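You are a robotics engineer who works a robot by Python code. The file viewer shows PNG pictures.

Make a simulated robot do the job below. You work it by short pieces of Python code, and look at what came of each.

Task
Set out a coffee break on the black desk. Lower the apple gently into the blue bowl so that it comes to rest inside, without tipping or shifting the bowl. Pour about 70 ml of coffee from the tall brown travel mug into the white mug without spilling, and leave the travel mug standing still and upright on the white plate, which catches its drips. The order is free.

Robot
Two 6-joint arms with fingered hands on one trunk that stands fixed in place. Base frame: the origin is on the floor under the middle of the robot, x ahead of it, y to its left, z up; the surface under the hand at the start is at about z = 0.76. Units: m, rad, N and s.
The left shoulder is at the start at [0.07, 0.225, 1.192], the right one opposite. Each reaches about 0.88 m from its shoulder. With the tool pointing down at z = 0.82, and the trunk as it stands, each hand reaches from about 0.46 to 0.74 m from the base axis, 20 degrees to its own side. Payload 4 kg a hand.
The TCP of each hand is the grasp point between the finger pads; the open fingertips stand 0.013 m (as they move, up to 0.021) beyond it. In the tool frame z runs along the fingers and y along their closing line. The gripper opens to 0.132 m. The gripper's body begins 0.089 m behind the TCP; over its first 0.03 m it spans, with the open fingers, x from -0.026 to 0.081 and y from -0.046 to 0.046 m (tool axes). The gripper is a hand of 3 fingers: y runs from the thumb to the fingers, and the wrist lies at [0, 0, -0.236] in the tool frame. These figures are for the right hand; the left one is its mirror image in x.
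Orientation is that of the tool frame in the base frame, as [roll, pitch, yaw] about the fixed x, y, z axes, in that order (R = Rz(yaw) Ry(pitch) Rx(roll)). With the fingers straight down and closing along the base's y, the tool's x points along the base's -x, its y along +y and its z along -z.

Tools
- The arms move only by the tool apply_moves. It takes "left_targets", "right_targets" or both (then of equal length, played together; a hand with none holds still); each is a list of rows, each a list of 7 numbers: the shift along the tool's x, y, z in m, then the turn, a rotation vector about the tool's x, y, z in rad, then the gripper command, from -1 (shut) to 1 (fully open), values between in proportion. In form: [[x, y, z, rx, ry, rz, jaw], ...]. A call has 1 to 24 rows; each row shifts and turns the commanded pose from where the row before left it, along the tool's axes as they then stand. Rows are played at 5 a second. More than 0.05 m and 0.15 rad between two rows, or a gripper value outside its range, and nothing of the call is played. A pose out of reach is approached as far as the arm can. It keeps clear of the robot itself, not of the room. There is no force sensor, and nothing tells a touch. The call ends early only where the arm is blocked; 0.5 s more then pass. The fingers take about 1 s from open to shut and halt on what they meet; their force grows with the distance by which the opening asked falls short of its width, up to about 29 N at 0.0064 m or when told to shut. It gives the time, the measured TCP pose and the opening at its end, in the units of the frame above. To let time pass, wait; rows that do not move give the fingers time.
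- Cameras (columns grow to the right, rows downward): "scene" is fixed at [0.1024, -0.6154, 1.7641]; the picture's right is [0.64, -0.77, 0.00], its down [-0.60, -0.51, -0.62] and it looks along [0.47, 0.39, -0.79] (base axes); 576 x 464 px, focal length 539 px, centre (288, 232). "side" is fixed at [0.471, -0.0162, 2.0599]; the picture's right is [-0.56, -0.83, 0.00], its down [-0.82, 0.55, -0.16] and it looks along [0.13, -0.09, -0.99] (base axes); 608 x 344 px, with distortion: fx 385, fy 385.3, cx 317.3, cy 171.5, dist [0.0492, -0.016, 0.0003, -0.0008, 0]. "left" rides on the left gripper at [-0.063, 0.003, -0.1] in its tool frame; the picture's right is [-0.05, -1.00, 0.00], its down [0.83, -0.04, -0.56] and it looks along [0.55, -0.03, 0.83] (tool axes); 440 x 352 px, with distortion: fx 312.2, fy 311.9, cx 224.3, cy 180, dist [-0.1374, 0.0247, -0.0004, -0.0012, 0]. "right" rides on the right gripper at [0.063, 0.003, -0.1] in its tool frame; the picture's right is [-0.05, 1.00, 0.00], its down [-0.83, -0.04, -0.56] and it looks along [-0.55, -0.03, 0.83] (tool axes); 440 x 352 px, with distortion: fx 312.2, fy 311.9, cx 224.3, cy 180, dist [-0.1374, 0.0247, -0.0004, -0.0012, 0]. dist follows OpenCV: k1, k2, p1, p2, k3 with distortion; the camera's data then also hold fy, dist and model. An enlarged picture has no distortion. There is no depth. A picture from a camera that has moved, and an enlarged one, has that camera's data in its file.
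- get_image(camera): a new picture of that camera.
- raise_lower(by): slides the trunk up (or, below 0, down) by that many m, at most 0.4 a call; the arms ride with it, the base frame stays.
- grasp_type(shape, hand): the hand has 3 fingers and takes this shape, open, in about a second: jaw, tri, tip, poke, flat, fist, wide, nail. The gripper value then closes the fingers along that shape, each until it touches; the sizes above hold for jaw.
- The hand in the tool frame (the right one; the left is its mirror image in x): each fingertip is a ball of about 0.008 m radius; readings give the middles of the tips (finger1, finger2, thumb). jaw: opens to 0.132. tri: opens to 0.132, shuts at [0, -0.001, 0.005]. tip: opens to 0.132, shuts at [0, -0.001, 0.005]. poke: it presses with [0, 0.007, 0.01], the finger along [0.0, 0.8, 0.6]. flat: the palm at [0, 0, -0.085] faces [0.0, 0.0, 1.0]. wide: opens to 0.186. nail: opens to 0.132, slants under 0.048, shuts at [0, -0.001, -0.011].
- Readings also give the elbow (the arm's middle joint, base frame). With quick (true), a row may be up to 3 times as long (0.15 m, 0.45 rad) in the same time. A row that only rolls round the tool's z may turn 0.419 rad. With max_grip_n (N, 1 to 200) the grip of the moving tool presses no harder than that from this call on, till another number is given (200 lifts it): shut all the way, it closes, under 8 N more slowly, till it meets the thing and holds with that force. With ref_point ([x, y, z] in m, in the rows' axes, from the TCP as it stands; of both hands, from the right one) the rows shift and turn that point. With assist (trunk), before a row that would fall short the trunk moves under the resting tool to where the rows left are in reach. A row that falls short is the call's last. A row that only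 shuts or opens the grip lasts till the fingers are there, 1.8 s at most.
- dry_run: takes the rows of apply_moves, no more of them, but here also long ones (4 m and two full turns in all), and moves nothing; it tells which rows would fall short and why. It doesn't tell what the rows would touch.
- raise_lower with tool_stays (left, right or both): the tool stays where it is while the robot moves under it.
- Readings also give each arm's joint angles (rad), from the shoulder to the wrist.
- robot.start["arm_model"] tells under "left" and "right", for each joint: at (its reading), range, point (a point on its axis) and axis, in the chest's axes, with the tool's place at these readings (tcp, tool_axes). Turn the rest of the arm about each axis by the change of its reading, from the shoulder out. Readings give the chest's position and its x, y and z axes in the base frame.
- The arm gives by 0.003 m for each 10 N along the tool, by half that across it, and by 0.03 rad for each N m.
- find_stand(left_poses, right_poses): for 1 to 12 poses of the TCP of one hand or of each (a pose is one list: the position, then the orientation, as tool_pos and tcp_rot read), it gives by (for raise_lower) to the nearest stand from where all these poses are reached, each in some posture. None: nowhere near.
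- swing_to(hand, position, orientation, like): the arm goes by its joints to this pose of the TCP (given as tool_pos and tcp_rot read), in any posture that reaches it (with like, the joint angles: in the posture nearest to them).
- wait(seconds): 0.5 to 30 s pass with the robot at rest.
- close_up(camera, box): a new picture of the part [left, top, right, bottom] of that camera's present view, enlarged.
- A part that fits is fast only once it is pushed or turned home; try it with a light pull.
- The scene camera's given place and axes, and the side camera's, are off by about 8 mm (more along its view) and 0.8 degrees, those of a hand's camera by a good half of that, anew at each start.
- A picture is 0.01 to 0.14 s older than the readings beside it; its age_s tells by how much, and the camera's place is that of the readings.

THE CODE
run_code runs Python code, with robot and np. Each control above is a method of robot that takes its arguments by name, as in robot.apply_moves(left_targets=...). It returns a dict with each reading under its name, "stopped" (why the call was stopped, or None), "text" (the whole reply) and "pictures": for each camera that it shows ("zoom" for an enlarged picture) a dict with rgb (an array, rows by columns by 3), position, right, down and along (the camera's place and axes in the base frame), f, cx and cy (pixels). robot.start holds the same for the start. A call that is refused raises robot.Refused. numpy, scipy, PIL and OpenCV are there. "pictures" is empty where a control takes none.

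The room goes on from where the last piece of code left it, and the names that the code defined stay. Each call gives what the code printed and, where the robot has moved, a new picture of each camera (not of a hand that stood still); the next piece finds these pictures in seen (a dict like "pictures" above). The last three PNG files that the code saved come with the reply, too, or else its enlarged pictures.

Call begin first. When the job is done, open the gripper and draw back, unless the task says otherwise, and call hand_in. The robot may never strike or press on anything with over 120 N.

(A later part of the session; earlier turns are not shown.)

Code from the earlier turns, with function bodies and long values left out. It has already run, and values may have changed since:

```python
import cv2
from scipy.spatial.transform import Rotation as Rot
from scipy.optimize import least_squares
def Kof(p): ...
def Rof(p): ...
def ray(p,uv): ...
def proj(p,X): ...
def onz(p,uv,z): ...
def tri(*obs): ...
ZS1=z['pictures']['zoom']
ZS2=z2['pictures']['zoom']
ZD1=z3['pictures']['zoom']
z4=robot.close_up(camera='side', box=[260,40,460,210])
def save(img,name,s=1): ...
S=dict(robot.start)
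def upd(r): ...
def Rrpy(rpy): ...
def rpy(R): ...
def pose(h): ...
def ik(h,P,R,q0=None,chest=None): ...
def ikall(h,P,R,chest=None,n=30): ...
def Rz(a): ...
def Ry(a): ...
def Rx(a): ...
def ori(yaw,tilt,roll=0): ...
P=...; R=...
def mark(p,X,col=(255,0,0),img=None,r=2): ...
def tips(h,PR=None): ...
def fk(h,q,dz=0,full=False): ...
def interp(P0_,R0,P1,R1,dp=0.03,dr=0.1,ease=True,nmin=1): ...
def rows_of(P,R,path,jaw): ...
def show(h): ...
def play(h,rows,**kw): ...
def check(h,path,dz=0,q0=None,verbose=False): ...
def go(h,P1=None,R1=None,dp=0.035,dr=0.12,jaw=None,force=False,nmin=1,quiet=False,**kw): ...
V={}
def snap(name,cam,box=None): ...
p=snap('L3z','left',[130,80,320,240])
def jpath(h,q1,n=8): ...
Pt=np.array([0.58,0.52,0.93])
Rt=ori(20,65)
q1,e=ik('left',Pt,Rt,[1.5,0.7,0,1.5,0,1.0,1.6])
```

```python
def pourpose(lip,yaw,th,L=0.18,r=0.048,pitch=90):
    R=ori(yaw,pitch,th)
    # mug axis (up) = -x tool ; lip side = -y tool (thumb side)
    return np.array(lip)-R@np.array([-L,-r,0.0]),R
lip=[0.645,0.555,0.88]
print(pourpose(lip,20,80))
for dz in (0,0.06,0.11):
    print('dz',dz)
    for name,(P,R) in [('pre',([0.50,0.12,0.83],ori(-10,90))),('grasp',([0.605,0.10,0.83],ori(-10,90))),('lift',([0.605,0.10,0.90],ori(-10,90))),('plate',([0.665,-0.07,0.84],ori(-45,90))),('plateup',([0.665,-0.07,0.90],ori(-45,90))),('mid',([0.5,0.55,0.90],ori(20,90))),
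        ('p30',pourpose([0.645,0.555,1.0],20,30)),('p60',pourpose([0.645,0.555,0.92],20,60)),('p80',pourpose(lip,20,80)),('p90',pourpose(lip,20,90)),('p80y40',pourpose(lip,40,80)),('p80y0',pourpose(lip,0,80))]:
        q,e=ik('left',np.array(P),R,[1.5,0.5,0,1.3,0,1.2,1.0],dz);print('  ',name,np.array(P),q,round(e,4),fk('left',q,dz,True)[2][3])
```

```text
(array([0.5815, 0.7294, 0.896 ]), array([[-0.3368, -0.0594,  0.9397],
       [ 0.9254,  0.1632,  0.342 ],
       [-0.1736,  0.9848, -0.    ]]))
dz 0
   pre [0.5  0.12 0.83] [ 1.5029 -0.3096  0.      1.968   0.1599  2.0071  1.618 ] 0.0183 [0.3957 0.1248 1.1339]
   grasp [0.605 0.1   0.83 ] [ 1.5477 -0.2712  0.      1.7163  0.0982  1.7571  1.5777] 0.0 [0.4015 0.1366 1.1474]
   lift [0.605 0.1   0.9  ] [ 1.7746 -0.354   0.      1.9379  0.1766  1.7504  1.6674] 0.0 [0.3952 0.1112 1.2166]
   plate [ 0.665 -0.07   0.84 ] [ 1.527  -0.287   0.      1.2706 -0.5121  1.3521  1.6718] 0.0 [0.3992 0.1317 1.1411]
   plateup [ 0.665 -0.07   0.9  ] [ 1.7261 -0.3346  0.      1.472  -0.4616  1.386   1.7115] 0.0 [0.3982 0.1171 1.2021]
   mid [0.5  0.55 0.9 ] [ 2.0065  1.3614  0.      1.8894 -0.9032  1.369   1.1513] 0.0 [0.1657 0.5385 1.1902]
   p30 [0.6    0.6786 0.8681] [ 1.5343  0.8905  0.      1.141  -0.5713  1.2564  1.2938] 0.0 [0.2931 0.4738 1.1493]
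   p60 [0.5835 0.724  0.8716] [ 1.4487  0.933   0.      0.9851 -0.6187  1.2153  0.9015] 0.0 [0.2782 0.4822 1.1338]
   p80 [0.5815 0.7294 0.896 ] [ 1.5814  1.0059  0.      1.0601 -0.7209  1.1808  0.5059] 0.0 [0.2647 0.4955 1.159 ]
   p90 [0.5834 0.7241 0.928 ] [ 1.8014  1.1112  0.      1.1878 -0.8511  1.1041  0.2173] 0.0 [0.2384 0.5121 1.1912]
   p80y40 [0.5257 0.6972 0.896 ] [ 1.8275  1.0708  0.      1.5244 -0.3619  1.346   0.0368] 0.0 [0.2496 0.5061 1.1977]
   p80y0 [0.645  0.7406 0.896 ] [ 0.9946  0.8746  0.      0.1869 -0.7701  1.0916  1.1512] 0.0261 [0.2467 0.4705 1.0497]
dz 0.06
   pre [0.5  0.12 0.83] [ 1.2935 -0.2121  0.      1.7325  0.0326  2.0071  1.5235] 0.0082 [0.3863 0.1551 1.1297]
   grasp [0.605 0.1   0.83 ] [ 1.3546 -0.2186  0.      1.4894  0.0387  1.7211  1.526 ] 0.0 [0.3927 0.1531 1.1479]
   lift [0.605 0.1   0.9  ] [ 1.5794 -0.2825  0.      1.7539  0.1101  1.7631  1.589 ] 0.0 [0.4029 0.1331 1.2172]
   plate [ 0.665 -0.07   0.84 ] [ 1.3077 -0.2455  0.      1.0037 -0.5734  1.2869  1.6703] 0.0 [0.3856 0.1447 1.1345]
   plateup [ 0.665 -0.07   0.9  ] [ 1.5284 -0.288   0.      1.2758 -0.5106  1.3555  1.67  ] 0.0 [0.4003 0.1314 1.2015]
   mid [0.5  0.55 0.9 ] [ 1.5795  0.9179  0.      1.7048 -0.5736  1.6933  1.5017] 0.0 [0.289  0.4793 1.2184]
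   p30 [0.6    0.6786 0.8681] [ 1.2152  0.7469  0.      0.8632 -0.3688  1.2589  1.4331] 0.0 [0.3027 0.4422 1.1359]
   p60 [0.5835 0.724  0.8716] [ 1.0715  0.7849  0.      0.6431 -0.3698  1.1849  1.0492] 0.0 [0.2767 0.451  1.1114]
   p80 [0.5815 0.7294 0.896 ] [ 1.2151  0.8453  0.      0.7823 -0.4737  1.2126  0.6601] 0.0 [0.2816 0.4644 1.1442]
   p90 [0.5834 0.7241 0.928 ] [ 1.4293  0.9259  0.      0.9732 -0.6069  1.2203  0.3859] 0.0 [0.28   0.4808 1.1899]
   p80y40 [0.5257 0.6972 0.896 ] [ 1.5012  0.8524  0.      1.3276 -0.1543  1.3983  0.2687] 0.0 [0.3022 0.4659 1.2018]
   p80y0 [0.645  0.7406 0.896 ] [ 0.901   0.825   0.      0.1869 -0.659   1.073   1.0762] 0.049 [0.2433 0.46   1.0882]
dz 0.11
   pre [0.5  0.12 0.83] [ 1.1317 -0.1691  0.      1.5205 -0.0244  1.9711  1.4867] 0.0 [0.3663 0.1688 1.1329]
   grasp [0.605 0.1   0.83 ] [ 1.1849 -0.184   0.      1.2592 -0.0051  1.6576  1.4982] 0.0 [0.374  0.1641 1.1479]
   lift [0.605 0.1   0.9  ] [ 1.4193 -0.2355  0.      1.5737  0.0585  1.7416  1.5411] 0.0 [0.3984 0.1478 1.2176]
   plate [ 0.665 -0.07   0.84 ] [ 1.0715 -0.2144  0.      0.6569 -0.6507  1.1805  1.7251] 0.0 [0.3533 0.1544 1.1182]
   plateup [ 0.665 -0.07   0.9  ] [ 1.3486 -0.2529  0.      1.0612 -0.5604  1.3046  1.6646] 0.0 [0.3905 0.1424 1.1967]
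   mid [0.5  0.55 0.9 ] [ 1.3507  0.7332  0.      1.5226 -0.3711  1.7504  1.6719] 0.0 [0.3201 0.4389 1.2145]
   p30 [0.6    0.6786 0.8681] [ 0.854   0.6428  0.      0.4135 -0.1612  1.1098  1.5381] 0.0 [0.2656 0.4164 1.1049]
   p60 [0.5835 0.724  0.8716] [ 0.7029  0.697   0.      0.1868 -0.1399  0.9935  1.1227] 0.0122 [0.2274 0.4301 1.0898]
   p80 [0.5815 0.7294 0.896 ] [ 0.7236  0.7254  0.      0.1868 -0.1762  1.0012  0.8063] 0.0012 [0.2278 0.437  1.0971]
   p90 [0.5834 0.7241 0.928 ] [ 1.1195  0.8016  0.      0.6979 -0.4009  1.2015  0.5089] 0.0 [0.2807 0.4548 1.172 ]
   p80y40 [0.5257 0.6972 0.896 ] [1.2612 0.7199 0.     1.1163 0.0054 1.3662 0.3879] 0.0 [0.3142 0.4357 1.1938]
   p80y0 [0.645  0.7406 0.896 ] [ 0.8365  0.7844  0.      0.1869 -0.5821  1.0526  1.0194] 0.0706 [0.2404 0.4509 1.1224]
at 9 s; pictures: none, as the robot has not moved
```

```python
upd(robot.raise_lower(by=0.06));show('left')
Pt=np.array([0.57,0.52,0.92]);Rt=ori(20,62)
q1,e=ik('left',Pt,Rt,[1.5,0.7,0,1.5,0,1.0,1.6]);print(q1,e);jpath('left',q1)
def swing(h,P,R,q):
    r=upd(robot.swing_to(hand=h,position=[float(x) for x in P],orientation=[float(x) for x in rpy(R)],like=[float(x) for x in q]));print(r['stopped']);show(h);return r
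if e<1e-3:
    swing('left',Pt,Rt,q1)
    p=snap('L4','left');p=snap('L4z','left',[100,60,350,260]);save(p['rgb'],'a.png',2)
```

```text
left t 9.9 P [0.6379 0.5432 1.0589] rpy [-3.138  0.518 -2.698] gap 0.132 q [2.522, 0.778, 0.0, 1.473, -1.068, -0.539, 2.178] chest [0.0242, -0.0004, 1.2522]
[ 2.1929  1.1314  0.      1.8992 -0.3404  0.8419  0.9742] 4.0449793369830785e-10
0.0 tcp [0.638  0.5416 1.0603] z [ 0.4479  0.2064 -0.8699] wrist [0.5322 0.4928 1.2659] elbow [0.2551 0.45   1.4176]
0.12 tcp [0.6445 0.5126 1.0281] z [ 0.5275  0.0859 -0.8452] wrist [0.5198 0.4923 1.2278] elbow [0.2554 0.4599 1.4029]
0.25 tcp [0.6478 0.4896 1.0037] z [ 0.6054 -0.0027 -0.7959] wrist [0.5047 0.4902 1.1917] elbow [0.2545 0.4694 1.3882]
0.38 tcp [0.6479 0.4744 0.9853] z [ 0.6804 -0.0514 -0.7311] wrist [0.4872 0.4865 1.158 ] elbow [0.2524 0.4784 1.3735]
0.5 tcp [0.6444 0.4682 0.9707] z [ 0.7486 -0.056  -0.6607] wrist [0.4675 0.4814 1.1268] elbow [0.249  0.4869 1.3589]
0.62 tcp [0.6361 0.471  0.9581] z [ 0.8044 -0.0171 -0.5938] wrist [0.446  0.475  1.0984] elbow [0.2445 0.4949 1.3446]
0.75 tcp [0.6218 0.4818 0.9458] z [ 0.8409  0.0612 -0.5377] wrist [0.4231 0.4673 1.0729] elbow [0.2388 0.5023 1.3306]
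0.88 tcp [0.6001 0.4989 0.9331] z [ 0.8513  0.171  -0.4961] wrist [0.3989 0.4584 1.0503] elbow [0.232  0.5092 1.3171]
1.0 tcp [0.57 0.52 0.92] z [ 0.8297  0.302  -0.4695] wrist [0.374  0.4486 1.0309] elbow [0.2241 0.5155 1.3042]
None
left t 12.2 P [0.5686 0.5199 0.9206] rpy [ 3.133  1.083 -2.794] gap 0.132 q [2.196, 1.133, 0.0, 1.908, -0.33, 0.852, 0.962] chest [0.0239, -0.0003, 1.2522]
at 12 s; pictures: scene, right, left, side, a.png
```

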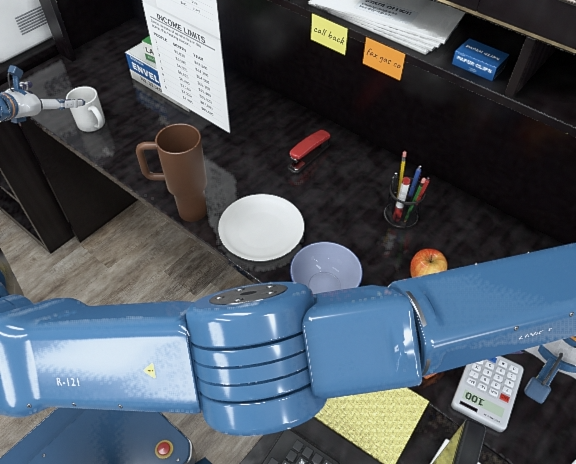

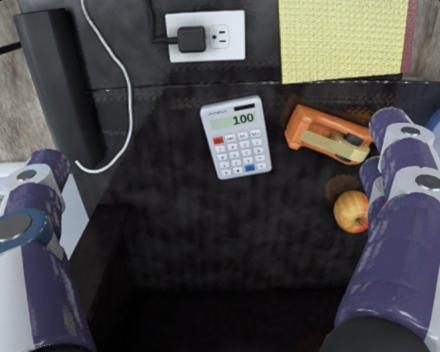

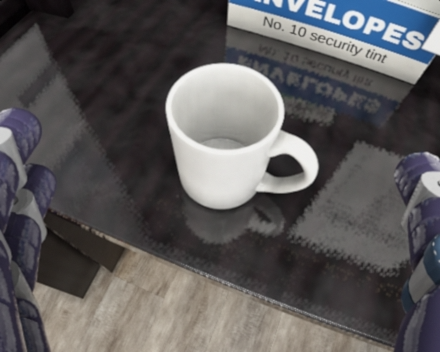

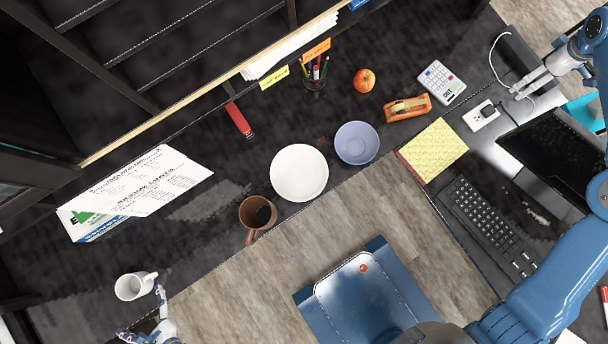

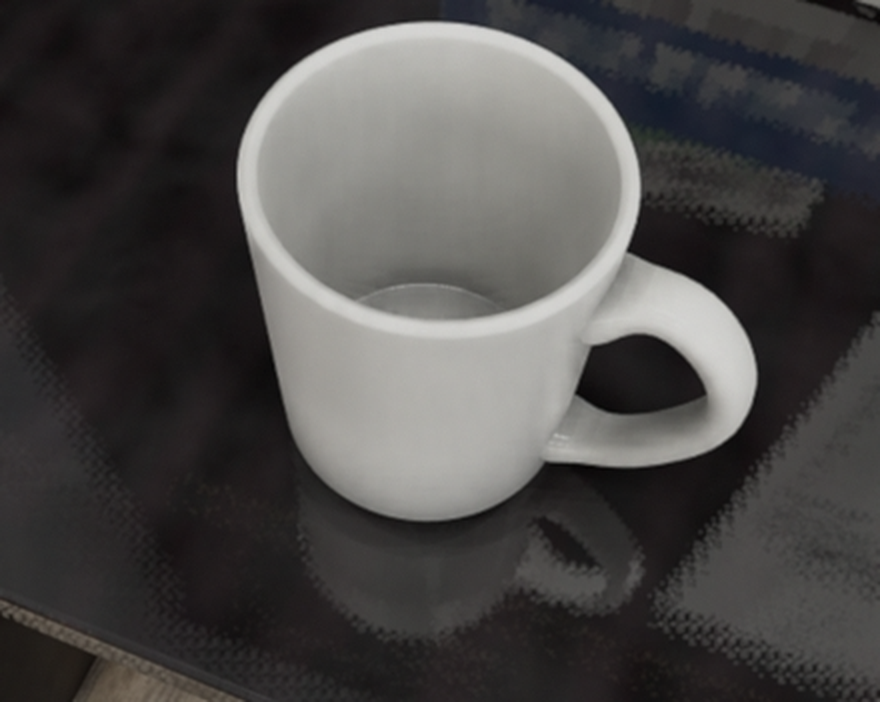

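```python
go('left',[0.50,0.60,0.93],ori(50,100))
p=snap('L5','left');save(p['rgb'],'a.png',2)
go('left',[0.52,0.45,0.93],ori(10,90))
p=snap('L6','left');save(p['rgb'],'b.png',2)
p=snap('SCh','scene',[0,40,160,170]);save(p['rgb'],'c.png',1.5)
```

```text
left t 15.1 P [0.5026 0.5999 0.9269] rpy [-0.032  1.398  0.837] gap 0.132 q [1.536, 0.618, 0.0, 1.609, 0.26, 1.815, 1.628] chest [0.0238, -0.0002, 1.2522]
   err [ 0.0026 -0.0001 -0.0031] [-0.283  -0.1737 -0.2375]
left t 17.2 P [0.5201 0.4501 0.9316] rpy [0.286 1.569 0.457] gap 0.132 q [1.703, 0.871, 0.0, 1.923, -0.702, 1.731, 1.325] chest [0.0239, -0.0004, 1.2522]
   err [0.0001 0.0001 0.0016] [ 0.0456 -0.0923 -0.2024]
at 17 s; pictures: scene, left, side, a.png, b.png, c.png
```

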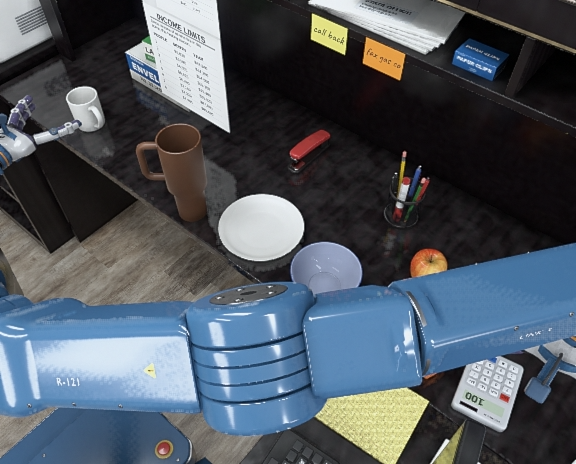

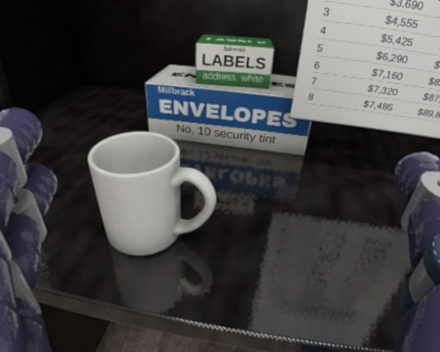

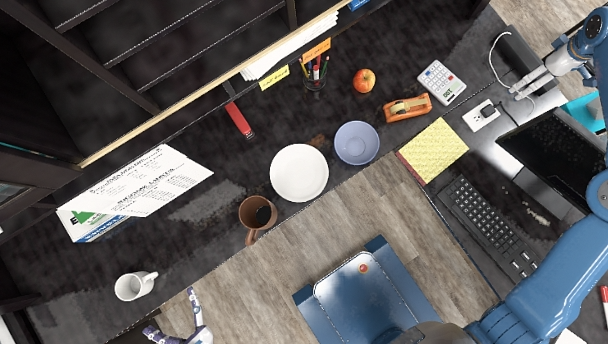

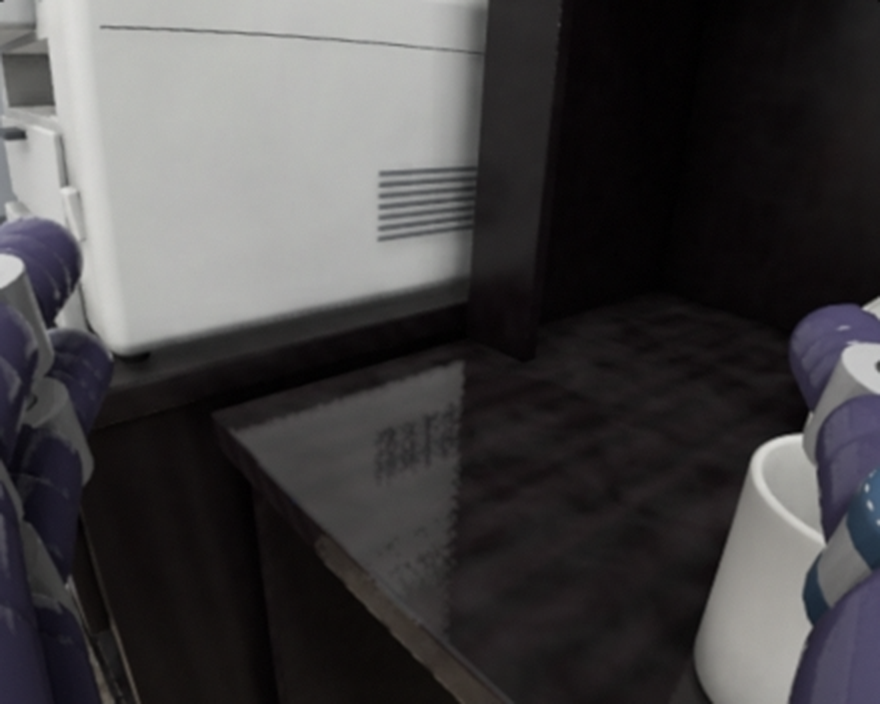

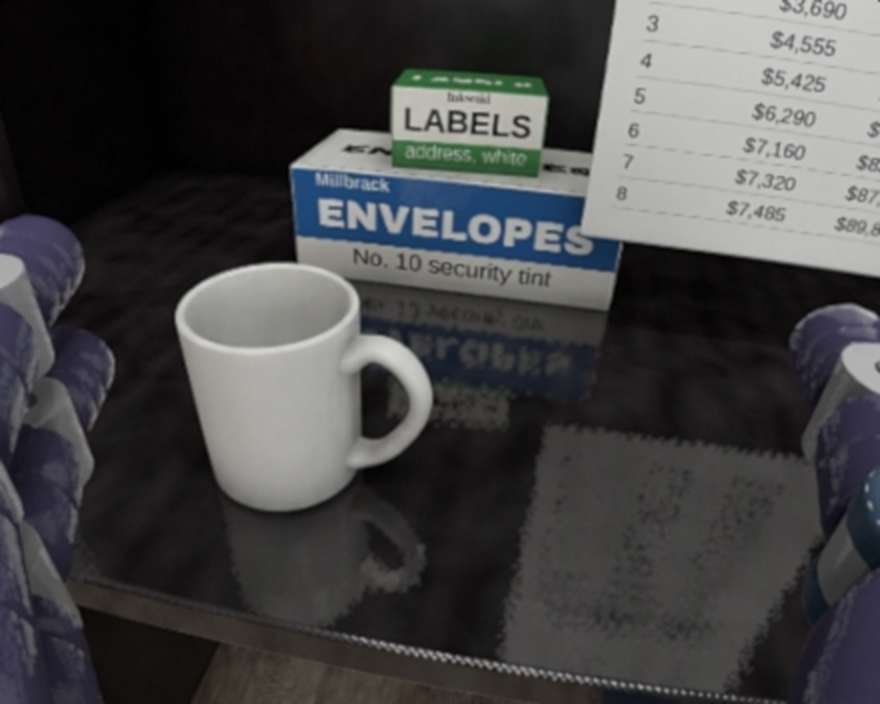

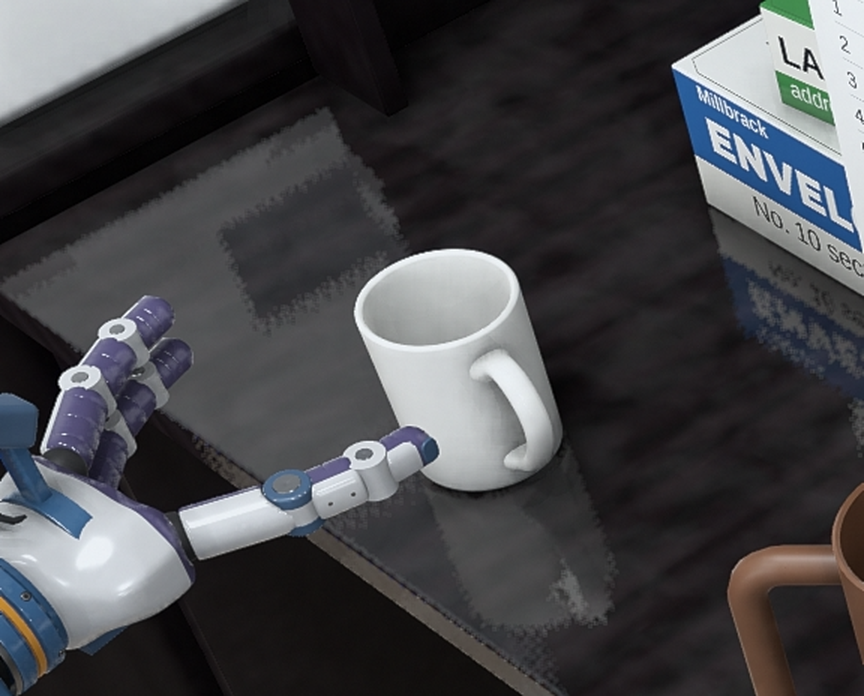

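```python
P,R=pose('left')
Pt=np.array([0.50,0.30,1.04]);Rt=ori(-30,75)
print(check('left',interp(P,R,Pt,Rt),verbose=True))
for Pt,Rt in [([0.48,0.20,1.02],ori(-25,80)),([0.48,0.15,1.02],ori(-20,80)),([0.50,0.2,1.04],ori(-35,70))]:
    print(check('left',interp(P,R,np.array(Pt),Rt)))
```

```text
[0.5197 0.4471 0.9337] [ 1.7139  0.887   0.      1.9254 -0.7299  1.7105  1.3135] 0.0 elbow [0.2997 0.4737 1.2466]
[0.5186 0.439  0.9396] [ 1.7605  0.9445  0.      1.9568 -0.8072  1.6506  1.2629] 0.0 elbow [0.2852 0.485  1.2537]
[0.517  0.4266 0.9485] [ 1.8407  1.0461  0.      2.0017 -0.9216  1.5348  1.1873] 0.0 elbow [0.2577 0.5028 1.2622]
[0.5149 0.4112 0.9597] [ 1.9697  1.2174  0.      2.0538 -1.0647  1.3284  1.0888] 0.0 elbow [0.2085 0.5263 1.2647]
[0.5125 0.3936 0.9724] [ 2.2115  1.5708  0.      2.0988 -1.2436  0.9199  0.933 ] 0.0036 elbow [0.1112 0.5462 1.2267]
[0.5101 0.375  0.9858] [ 2.2436  1.5708  0.      2.1208 -1.2713  0.8462  0.9281] 0.017 elbow [0.112  0.5462 1.2273]
[0.5076 0.3565 0.9992] [ 2.2848  1.5708  0.      2.1424 -1.293   0.7595  0.9275] 0.0292 elbow [0.1129 0.5462 1.2281]
[0.5052 0.3389 1.0119] [ 2.3343  1.5708  0.      2.1615 -1.3085  0.6628  0.9331] 0.0393 elbow [0.1141 0.5462 1.2291]
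[0.5031 0.3235 1.0231] [ 2.3886  1.5708  0.      2.1762 -1.3202  0.5627  0.9467] 0.0468 elbow [0.1152 0.5462 1.2302]
[0.5015 0.3111 1.032 ] [ 2.4403  1.5708  0.      2.1857 -1.3317  0.4709  0.9681] 0.0515 elbow [0.1163 0.5462 1.2313]
[0.5004 0.303  1.0379] [ 2.4792  1.5708  0.      2.1905 -1.3443  0.4037  0.9916] 0.0539 elbow [0.117  0.5462 1.2322]
[0.5  0.3  1.04] [ 2.4941  1.5708  0.      2.192  -1.3508  0.3782  1.0029] 0.0546 elbow [0.1173 0.5462 1.2326]
(np.float64(0.0546), np.float64(0.408), np.float64(0.297), array([ 2.4941,  1.5708,  0.    ,  2.192 , -1.3508,  0.3782,  1.0029]))
(np.float64(0.0), np.float64(0.077), np.float64(0.049), array([ 2.1122,  0.9179,  0.    ,  2.4645, -0.9945,  1.26  ,  0.8859]))
(np.float64(0.0012), np.float64(0.118), np.float64(0.0), array([ 1.9786,  0.0731,  0.    ,  2.5133, -0.4292,  1.8952,  1.3204]))
(np.float64(0.0112), np.float64(0.294), np.float64(0.086), array([ 2.634 ,  1.5708,  0.    ,  2.4274, -0.3152,  0.2993,  0.0087]))
at 17 s; pictures: none, as the robot has not moved
```

```python
P,R=pose('left')
for Pt,Rt in [([0.54,0.30,0.90],ori(-30,95)),([0.55,0.30,0.90],ori(-25,90)),([0.58,0.28,0.90],ori(-35,95))]:
    print(check('left',interp(P,R,np.array(Pt),Rt)))
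P,R=pose('right');show('right')
for Pt,Rt in [([0.62,-0.45,1.08],ori(0,0)),([0.62,-0.45,1.08],ori(0,10)),([0.62,-0.45,1.05],ori(0,10,90)),([0.62,-0.45,1.05],ori(0,10,-90))]:
    print(check('right',interp(P,R,np.array(Pt),Rt)))
for t in (35,45,55):
  for roll in (0,180):
    print('apple',t,roll,ikall('right',np.array([0.80,-0.435,0.805]),ori(-16,t,roll),0,8),ikall('right',np.array([0.80,-0.435,0.805]),ori(-16,t,roll),-0.15,8))
```

```text
(np.float64(0.0), np.float64(0.063), np.float64(0.251), array([ 1.5   ,  0.6148,  0.    ,  1.6219, -1.1523,  1.7566,  1.478 ]))
(np.float64(0.0), np.float64(0.055), np.float64(0.279), array([ 1.5777,  0.6208,  0.    ,  1.727 , -1.0638,  1.6581,  1.4293]))
(np.float64(0.0), np.float64(0.057), np.float64(0.278), array([ 1.5003,  0.5314,  0.    ,  1.4918, -1.1382,  1.6984,  1.5915]))
right t 17.2 P [ 0.4808 -0.6805  1.145 ] rpy [-3.14   0.009 -3.126] gap 0.1318 q [2.562, 0.949, 0.0, 0.831, -0.738, -1.471, -2.171] chest [0.0239, -0.0004, 1.2522]
(np.float64(0.0), np.float64(0.058), np.float64(0.391), array([ 2.3169,  0.4734,  0.    ,  1.1103, -0.3382, -1.1524, -1.7941]))
(np.float64(0.0), np.float64(0.069), np.float64(0.344), array([ 2.4645,  0.5578,  0.    ,  1.3463, -0.4517, -0.8974, -1.7218]))
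(np.float64(0.0), np.float64(0.125), np.float64(0.374), array([ 2.4127,  0.5646,  0.    ,  1.3605, -0.4522, -0.8326, -0.1513]))
(np.float64(0.0384), np.float64(0.077), np.float64(0.0), array([ 2.5122,  0.5862,  0.    ,  1.5655, -0.7078, -0.7016, -3.002 ]))
apple 35 0 [] [array([ 1.8322,  0.3087,  0.    ,  0.8067, -0.1274, -0.3869, -1.5116])]
apple 35 180 [] [array([ 1.8323,  0.309 ,  0.    ,  0.8071, -0.1271, -0.3866,  1.6295])]
apple 45 0 [array([ 1.3844,  0.2685,  0.    ,  0.5208,  0.3831, -0.0716, -1.9032]), array([ 1.3844,  0.2684,  0.    ,  0.5205, -2.759 ,  0.0715,  1.2389])] [array([ 1.8933,  0.3236,  0.    ,  1.0315, -0.8311, -0.0623, -0.8294]), array([1.8933, 0.3235, 0.    , 1.0316, 2.3103, 0.062 , 2.3125])]
apple 45 180 [array([ 1.3845,  0.2688,  0.    ,  0.521 ,  0.3875, -0.0714,  1.2339]), array([ 1.3844,  0.2687,  0.    ,  0.5207, -2.7546,  0.0714, -1.9072])] [array([ 1.8933,  0.324 ,  0.    ,  1.0316, -0.831 , -0.062 ,  2.3118]), array([ 1.8933,  0.3238,  0.    ,  1.0318,  2.3104,  0.0618, -0.8295])]
apple 55 0 [array([ 1.3874,  0.2652,  0.    ,  0.6554, -0.06  ,  0.2402, -1.4581])] [array([ 1.8914,  0.3312,  0.    ,  1.1575,  0.0957,  0.2609, -1.7641])]
apple 55 180 [array([ 1.3873,  0.2655,  0.    ,  0.6555, -0.0612,  0.2403,  1.6845])] [array([1.8914, 0.3316, 0.    , 1.1576, 0.0946, 0.261 , 1.3782])]
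at 17 s; pictures: none, as the robot has not moved
```

```python
go('left',[0.55,0.31,0.90],ori(-28,92))
p=snap('L7','left');save(p['rgb'],'a.png',2)
go('right',[0.60,-0.42,1.08],ori(0,0))
p=snap('R1','right');save(p['rgb'],'b.png',2)
go('right',[0.66,-0.40,1.05],ori(0,12,90))
p=snap('R2','right');save(p['rgb'],'c.png',2)
```

```text
left t 19.4 P [0.5502 0.3087 0.8997] rpy [-0.14   1.537 -0.621] gap 0.132 q [1.555, 0.642, 0.0, 1.665, -1.134, 1.674, 1.475] chest [0.0239, -0.0003, 1.2522]
   err [ 0.0002 -0.0013 -0.0003] [-0.2005  0.199   0.436 ]
right t 23.2 P [ 0.5977 -0.4203  1.0803] rpy [-3.134  0.004 -3.141] gap 0.1318 q [2.428, 0.464, 0.0, 1.314, -0.396, -1.066, -1.696] chest [0.024, -0.0003, 1.2522]
   err [-0.0023 -0.0003  0.0003] [-0.435  -0.2293  0.0331]
right t 27.3 P [ 0.6603 -0.3991  1.0485] rpy [ 2.939 -0.003  1.575] gap 0.1318 q [2.323, 0.408, 0.0, 1.279, -0.278, -0.808, -0.164] chest [0.0242, -0.0001, 1.2522]
   err [ 0.0003  0.0009 -0.0015] [0.1711 0.3927 0.2414]
at 27 s; pictures: scene, right, left, side, a.png, b.png, c.png
```

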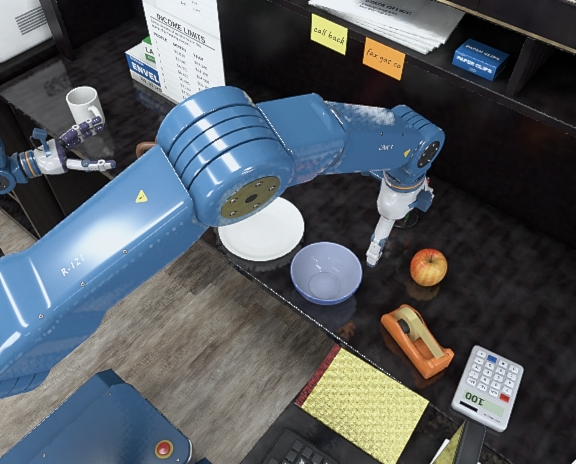

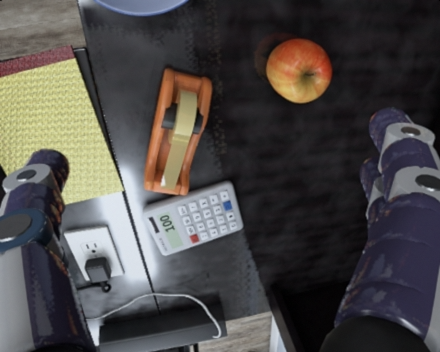

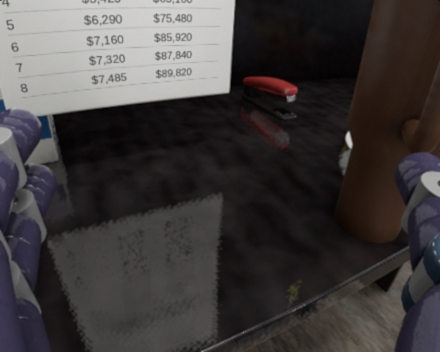

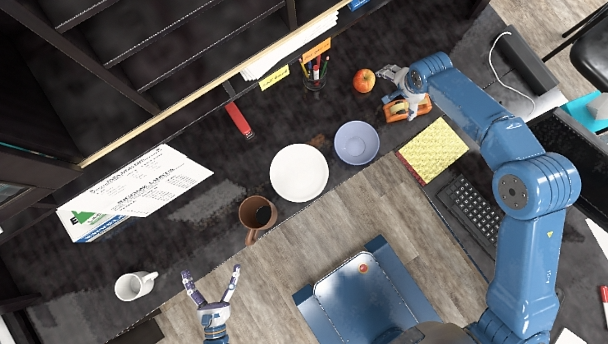

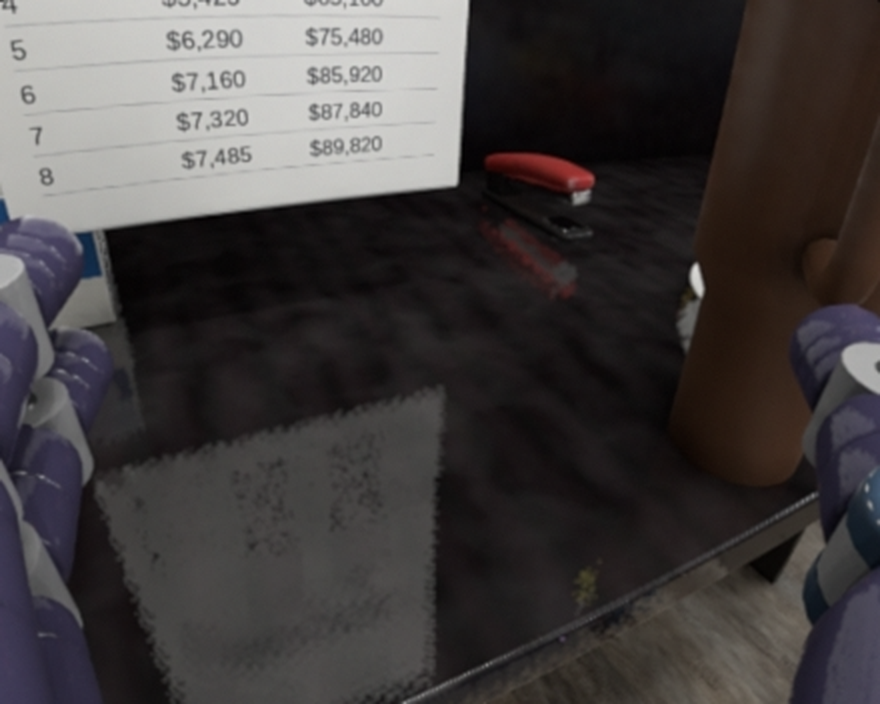

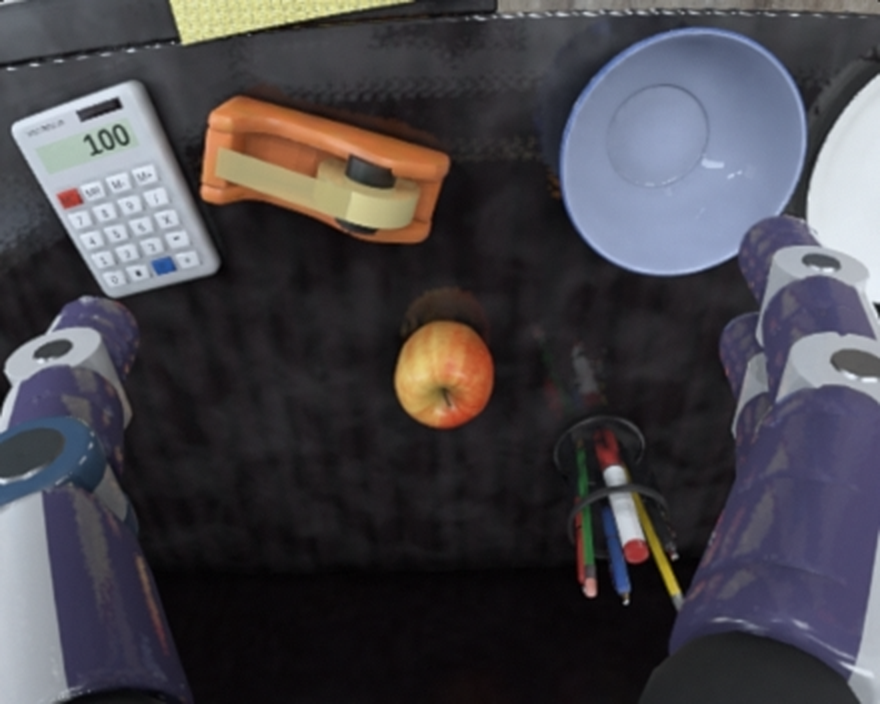

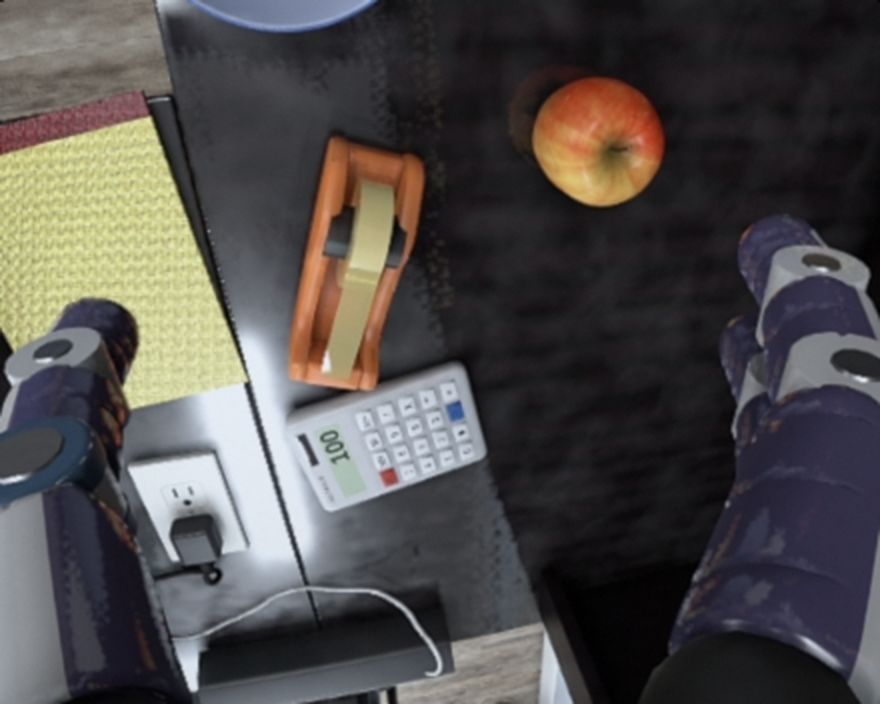

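```python
go('right',[0.72,-0.42,1.02],ori(-10,25,180))
p=snap('R3','right');save(p['rgb'],'a.png',2)
go('right',[0.70,-0.20,1.0],ori(12,20,180))
p=snap('R4','right');save(p['rgb'],'b.png',2)
```

```text
right t 32.2 P [ 0.7224 -0.4198  1.0203] rpy [-3.141 -0.437 -0.173] gap 0.1318 q [2.206, 0.398, 0.0, 1.227, -0.291, -0.503, 1.59] chest [0.0241, -0.0002, 1.2522]
   err [0.0024 0.0002 0.0003] [ 0.0237 -0.043   0.1022]
right t 34.7 P [ 0.6991 -0.2018  0.9996] rpy [ 3.139 -0.349  0.202] gap 0.1318 q [2.232, -0.019, 0.0, 1.405, 0.162, -0.468, 1.255] chest [0.0243, -0.0004, 1.2522]
   err [-0.0009 -0.0018 -0.0004] [-0.1374 -0.0248 -0.4771]
at 35 s; pictures: scene, right, side, a.png, b.png
```

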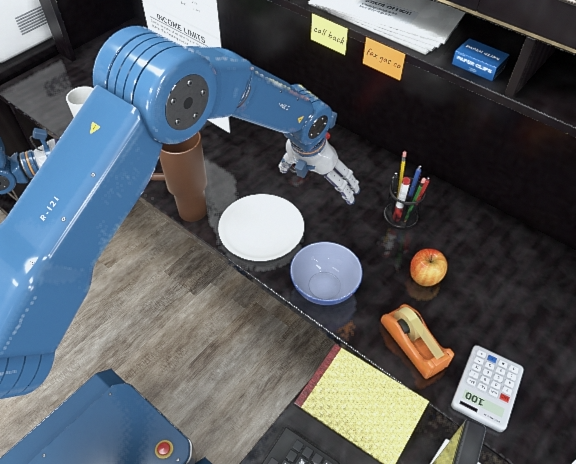

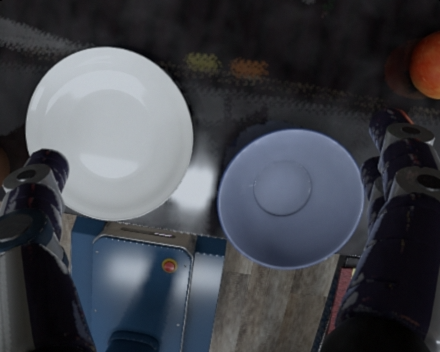

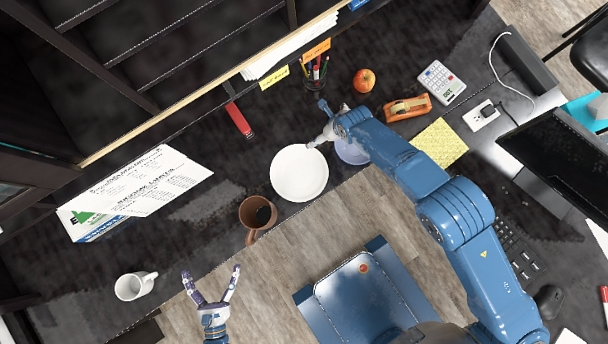

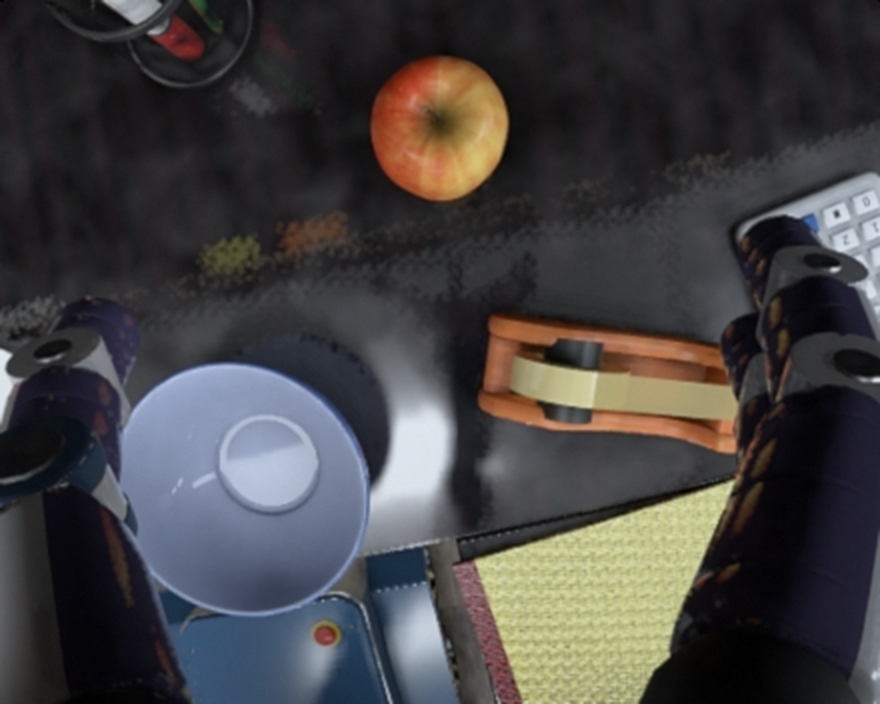

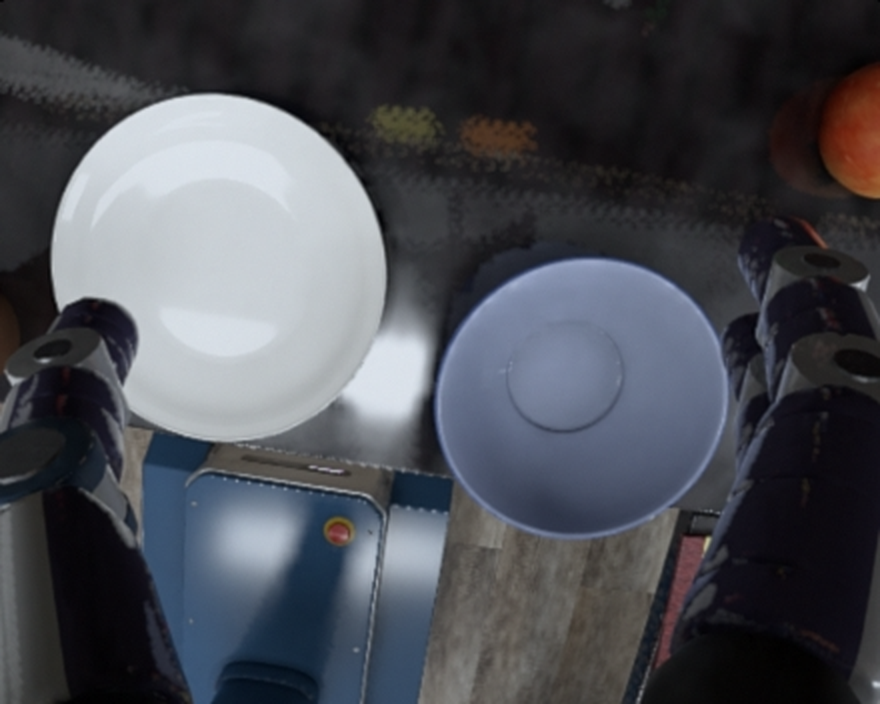

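```python
from scipy.ndimage import map_coordinates, gaussian_filter
V['ZS1']=ZS1;V['ZS2']=ZS2;V['ZD1']=ZD1;V['ZD2']=z4['pictures']['zoom']
snap('SDw','side',[86,258,188,316]);snap('SDt','side',[206,188,308,246]);snap('SDp','side',[240,138,360,208]);snap('SDc','side',[340,50,480,130]);snap('SCc','scene',[370,230,540,440])
camof=lambda n:'left' if n[0]=='L' else 'right' if n[0]=='R' else 'scene' if n[:2] in('SC','ZS') else 'side'
CAL={c:np.zeros(6) for c in('left','right','scene','side')}
def cal(p,cam,x=None):
    x=CAL[cam] if x is None else x
    R=Rof(p);q=dict(p);q['position']=p['position']+R.T@x[:3]
    R2=Rot.from_rotvec(x[3:]).as_matrix()@R;q['right'],q['down'],q['along']=R2
    return q
def W(n): return cal(V[n],camof(n))
h=lambda U,Vv:(U/2-0.25,Vv/2-0.25)
PT={'estop':{'L1':(323,264),'L2':h(678,430),'R3':h(325,633),'R4':h(338,531),'SC0':(164,448),'SD0':(363,268)},
'red':{'R0':(218,158),'R1':h(69,198),'R2':h(389,477),'SD0':(451,78),'SC0':(505,398)},
'blue':{'R0':(252,186),'R1':h(163,265),'R2':h(455,410),'SD0':(427,73),'SC0':(492,359)},
'pr':{'L1':(112,33),'L7':h(458,185),'SC0':h(459,265),'SD0':h(428,346),'ZS1':(494,186),'ZD1':(299,63)},
'pl':{'L6':h(580,234),'L3':h(865,127),'SD0':h(291,434),'ZD1':(168,148),'L4':(423,47)},
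'box':{'L6':h(612,311),'L4':(409,83) ,'L7':h(117,322),'ZS1':(391,133)}}
PT['box'].pop('L4')
def blob(n,uv,key,r):
    im=V[n]['rgb'].astype(float);u,v=int(round(uv[0])),int(round(uv[1]));w=im[v-r:v+r+1,u-r:u+r+1]
    s=w[...,0]-w[...,1] if key=='r' else w[...,2]-w[...,0]
    s=np.clip(s-0.5*s.max(),0,None);yy,xx=np.mgrid[-r:r+1,-r:r+1]
    return (u+(s*xx).sum()/s.sum(),v+(s*yy).sum()/s.sum())
for k,key in(('estop','r'),('red','r'),('blue','b')):
    for n in PT[k]: PT[k][n]=blob(n,PT[k][n],key,7)
for k in PT: print(k,tri(*[(W(n),uv) for n,uv in PT[k].items()]))
def circ(c,a):
    return np.c_[c[0]+c[3]*np.cos(a),c[1]+c[3]*np.sin(a),np.full(len(a),c[2])]
CI={'wm':np.array([0.648,0.545,0.858,0.041]),'tm':np.array([0.605,0.10,1.0,0.048]),'pl':np.array([0.66,-0.072,0.785,0.095]),'bo':np.array([0.632,-0.283,0.83,0.072])}
XP={k:tri(*[(W(n),uv) for n,uv in PT[k].items()])[0] for k in PT}
EDG={}
def unpack(x):
    i=0;c={};ci={};xp={}
    for k in CAL: c[k]=x[i:i+6];i+=6
    for k in CI: ci[k]=x[i:i+4];i+=4
    for k in XP: xp[k]=x[i:i+3];i+=3
    return c,ci,xp
def ba():
    x0=np.concatenate(list(CAL.values())+list(CI.values())+list(XP.values()))
    def f(x,rep=False):
        c,ci,xp=unpack(x);out=[]
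        for k in c: 
            s=1 if k in('scene','side') else 0.55
            out.append(c[k]/(s*np.array([.006,.006,.01,.01,.01,.01])))
        for k in PT:
            for n,uv in PT[k].items():
                p=cal(V[n],camof(n),c[camof(n)]);d=xp[k]-p['position'];D=np.linalg.norm(d)
                e=np.cross(ray(p,uv),d);sig=np.hypot(0.7*D/p['f'],0.001 if n[0] in 'LR' else 0.0003);out.append(e/sig)
                if rep: print(k,n,round(np.linalg.norm(e)*1000,1),end='; ')
        for (k,n),uv in EDG.items():
            p=cal(V[n],camof(n),c[camof(n)]);X=onz(p,uv,ci[k][2]);e=np.hypot(X[:,0]-ci[k][0],X[:,1]-ci[k][1])-ci[k][3]
            out.append(e/0.001*np.sqrt(3/len(e)))
            if rep: print(k,n,len(e),round(e.mean()*1000,2),round(e.std()*1000,2),end='; ')
        return np.concatenate(out)
    s=least_squares(f,x0,loss='soft_l1',x_scale=0.01);c,ci,xp=unpack(s.x);CAL.update(c);CI.update(ci);XP.update(xp);f(s.x,True)
    print();print(CAL);print(CI);print(XP)
ba()
def drawc(n,cs,s=1):
    p=W(n);im=cv2.resize(p['rgb'],None,fx=s,fy=s,interpolation=cv2.INTER_CUBIC)
    for c in cs:
        X=circ(c,np.linspace(0,2*np.pi,72));X=X[(X-p['position'])@p['along']>0.02]
        if len(X)>1:
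            for uv in proj(p,X):
                if np.abs(uv).max()<3000: cv2.circle(im,(int(round((uv[0]+.5)*s-.5)),int(round((uv[1]+.5)*s-.5))),1,(255,0,0),-1)
    return im
def sheet(ims,name,cols=3):
    H=max(i.shape[0] for i in ims);Wd=max(i.shape[1] for i in ims);rows=(len(ims)+cols-1)//cols
    o=np.zeros((rows*H,cols*Wd,3),np.uint8)
    for j,i in enumerate(ims): o[j//cols*H:j//cols*H+i.shape[0],j%cols*Wd:j%cols*Wd+i.shape[1]]=i
    save(o,name)
sheet([drawc(n,CI.values()) for n in('L0z','L1','L3z','L4z','L6','R1','R3','R4','L2')],'a.png')
sheet([drawc(n,CI.values()) for n in('ZS1','ZS2','SDw','SDt','SDp','SCh')],'b.png',2)
```

```text
estop (array([ 0.2287, -0.0934,  0.2773]), [0.0019, 0.0051, 0.0022, 0.0034, 0.0108, 0.0095])
red (array([ 0.6537, -0.6933,  0.7755]), [0.0049, 0.0022, 0.0053, 0.0097, 0.0088])
blue (array([ 0.7125, -0.6398,  0.7728]), [0.0055, 0.0012, 0.0055, 0.0097, 0.0094])
pr (array([0.8091, 0.1578, 0.8469]), [0.0054, 0.004, 0.0096, 0.0104, 0.0078, 0.0107])
pl (array([0.8194, 0.4036, 0.8399]), [0.0051, 0.0031, 0.0061, 0.0044, 0.0037])
box (array([0.8515, 0.376 , 0.7695]), [0.0036, 0.0046, 0.0014])
estop L1 0.2; estop L2 1.0; estop R3 2.2; estop R4 0.6; estop SC0 2.1; estop SD0 1.2; red R0 0.2; red R1 0.3; red R2 0.4; red SD0 0.5; red SC0 0.3; blue R0 0.4; blue R1 0.1; blue R2 0.5; blue SD0 0.7; blue SC0 0.9; pr L1 2.2; pr L7 1.2; pr SC0 1.6; pr SD0 0.7; pr ZS1 0.2; pr ZD1 0.8; pl L6 0.2; pl L3 1.0; pl SD0 1.4; pl ZD1 0.8; pl L4 0.5; box L6 0.4; box L7 0.6; box ZS1 0.1; 
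{'left': array([ 0.0004,  0.0004,  0.0135,  0.0042,  0.0008, -0.0041]), 'right': array([ 0.0045, -0.0004, -0.0045,  0.0001,  0.0006, -0.0036]), 'scene': array([-0.0001,  0.0026, -0.0072,  0.0006, -0.0047, -0.    ]), 'side': array([-0.0009,  0.0039, -0.0002,  0.0053,  0.0038,  0.0041])}
{'wm': array([0.6714, 0.5508, 0.809 , 0.0681]), 'tm': array([0.6471, 0.0002, 1.0769, 0.0078]), 'pl': array([ 0.5217, -0.0632,  0.8272,  0.1489]), 'bo': array([ 0.6677, -0.3007,  0.8399,  0.0171])}
{'estop': array([ 0.223 , -0.0911,  0.2672]), 'red': array([ 0.6548, -0.694 ,  0.7696]), 'blue': array([ 0.7144, -0.6398,  0.7672]), 'pr': array([0.8086, 0.1609, 0.8403]), 'pl': array([0.8091, 0.4108, 0.8397]), 'box': array([0.8583, 0.3743, 0.7622])}
at 35 s; pictures: a.png, b.png
```

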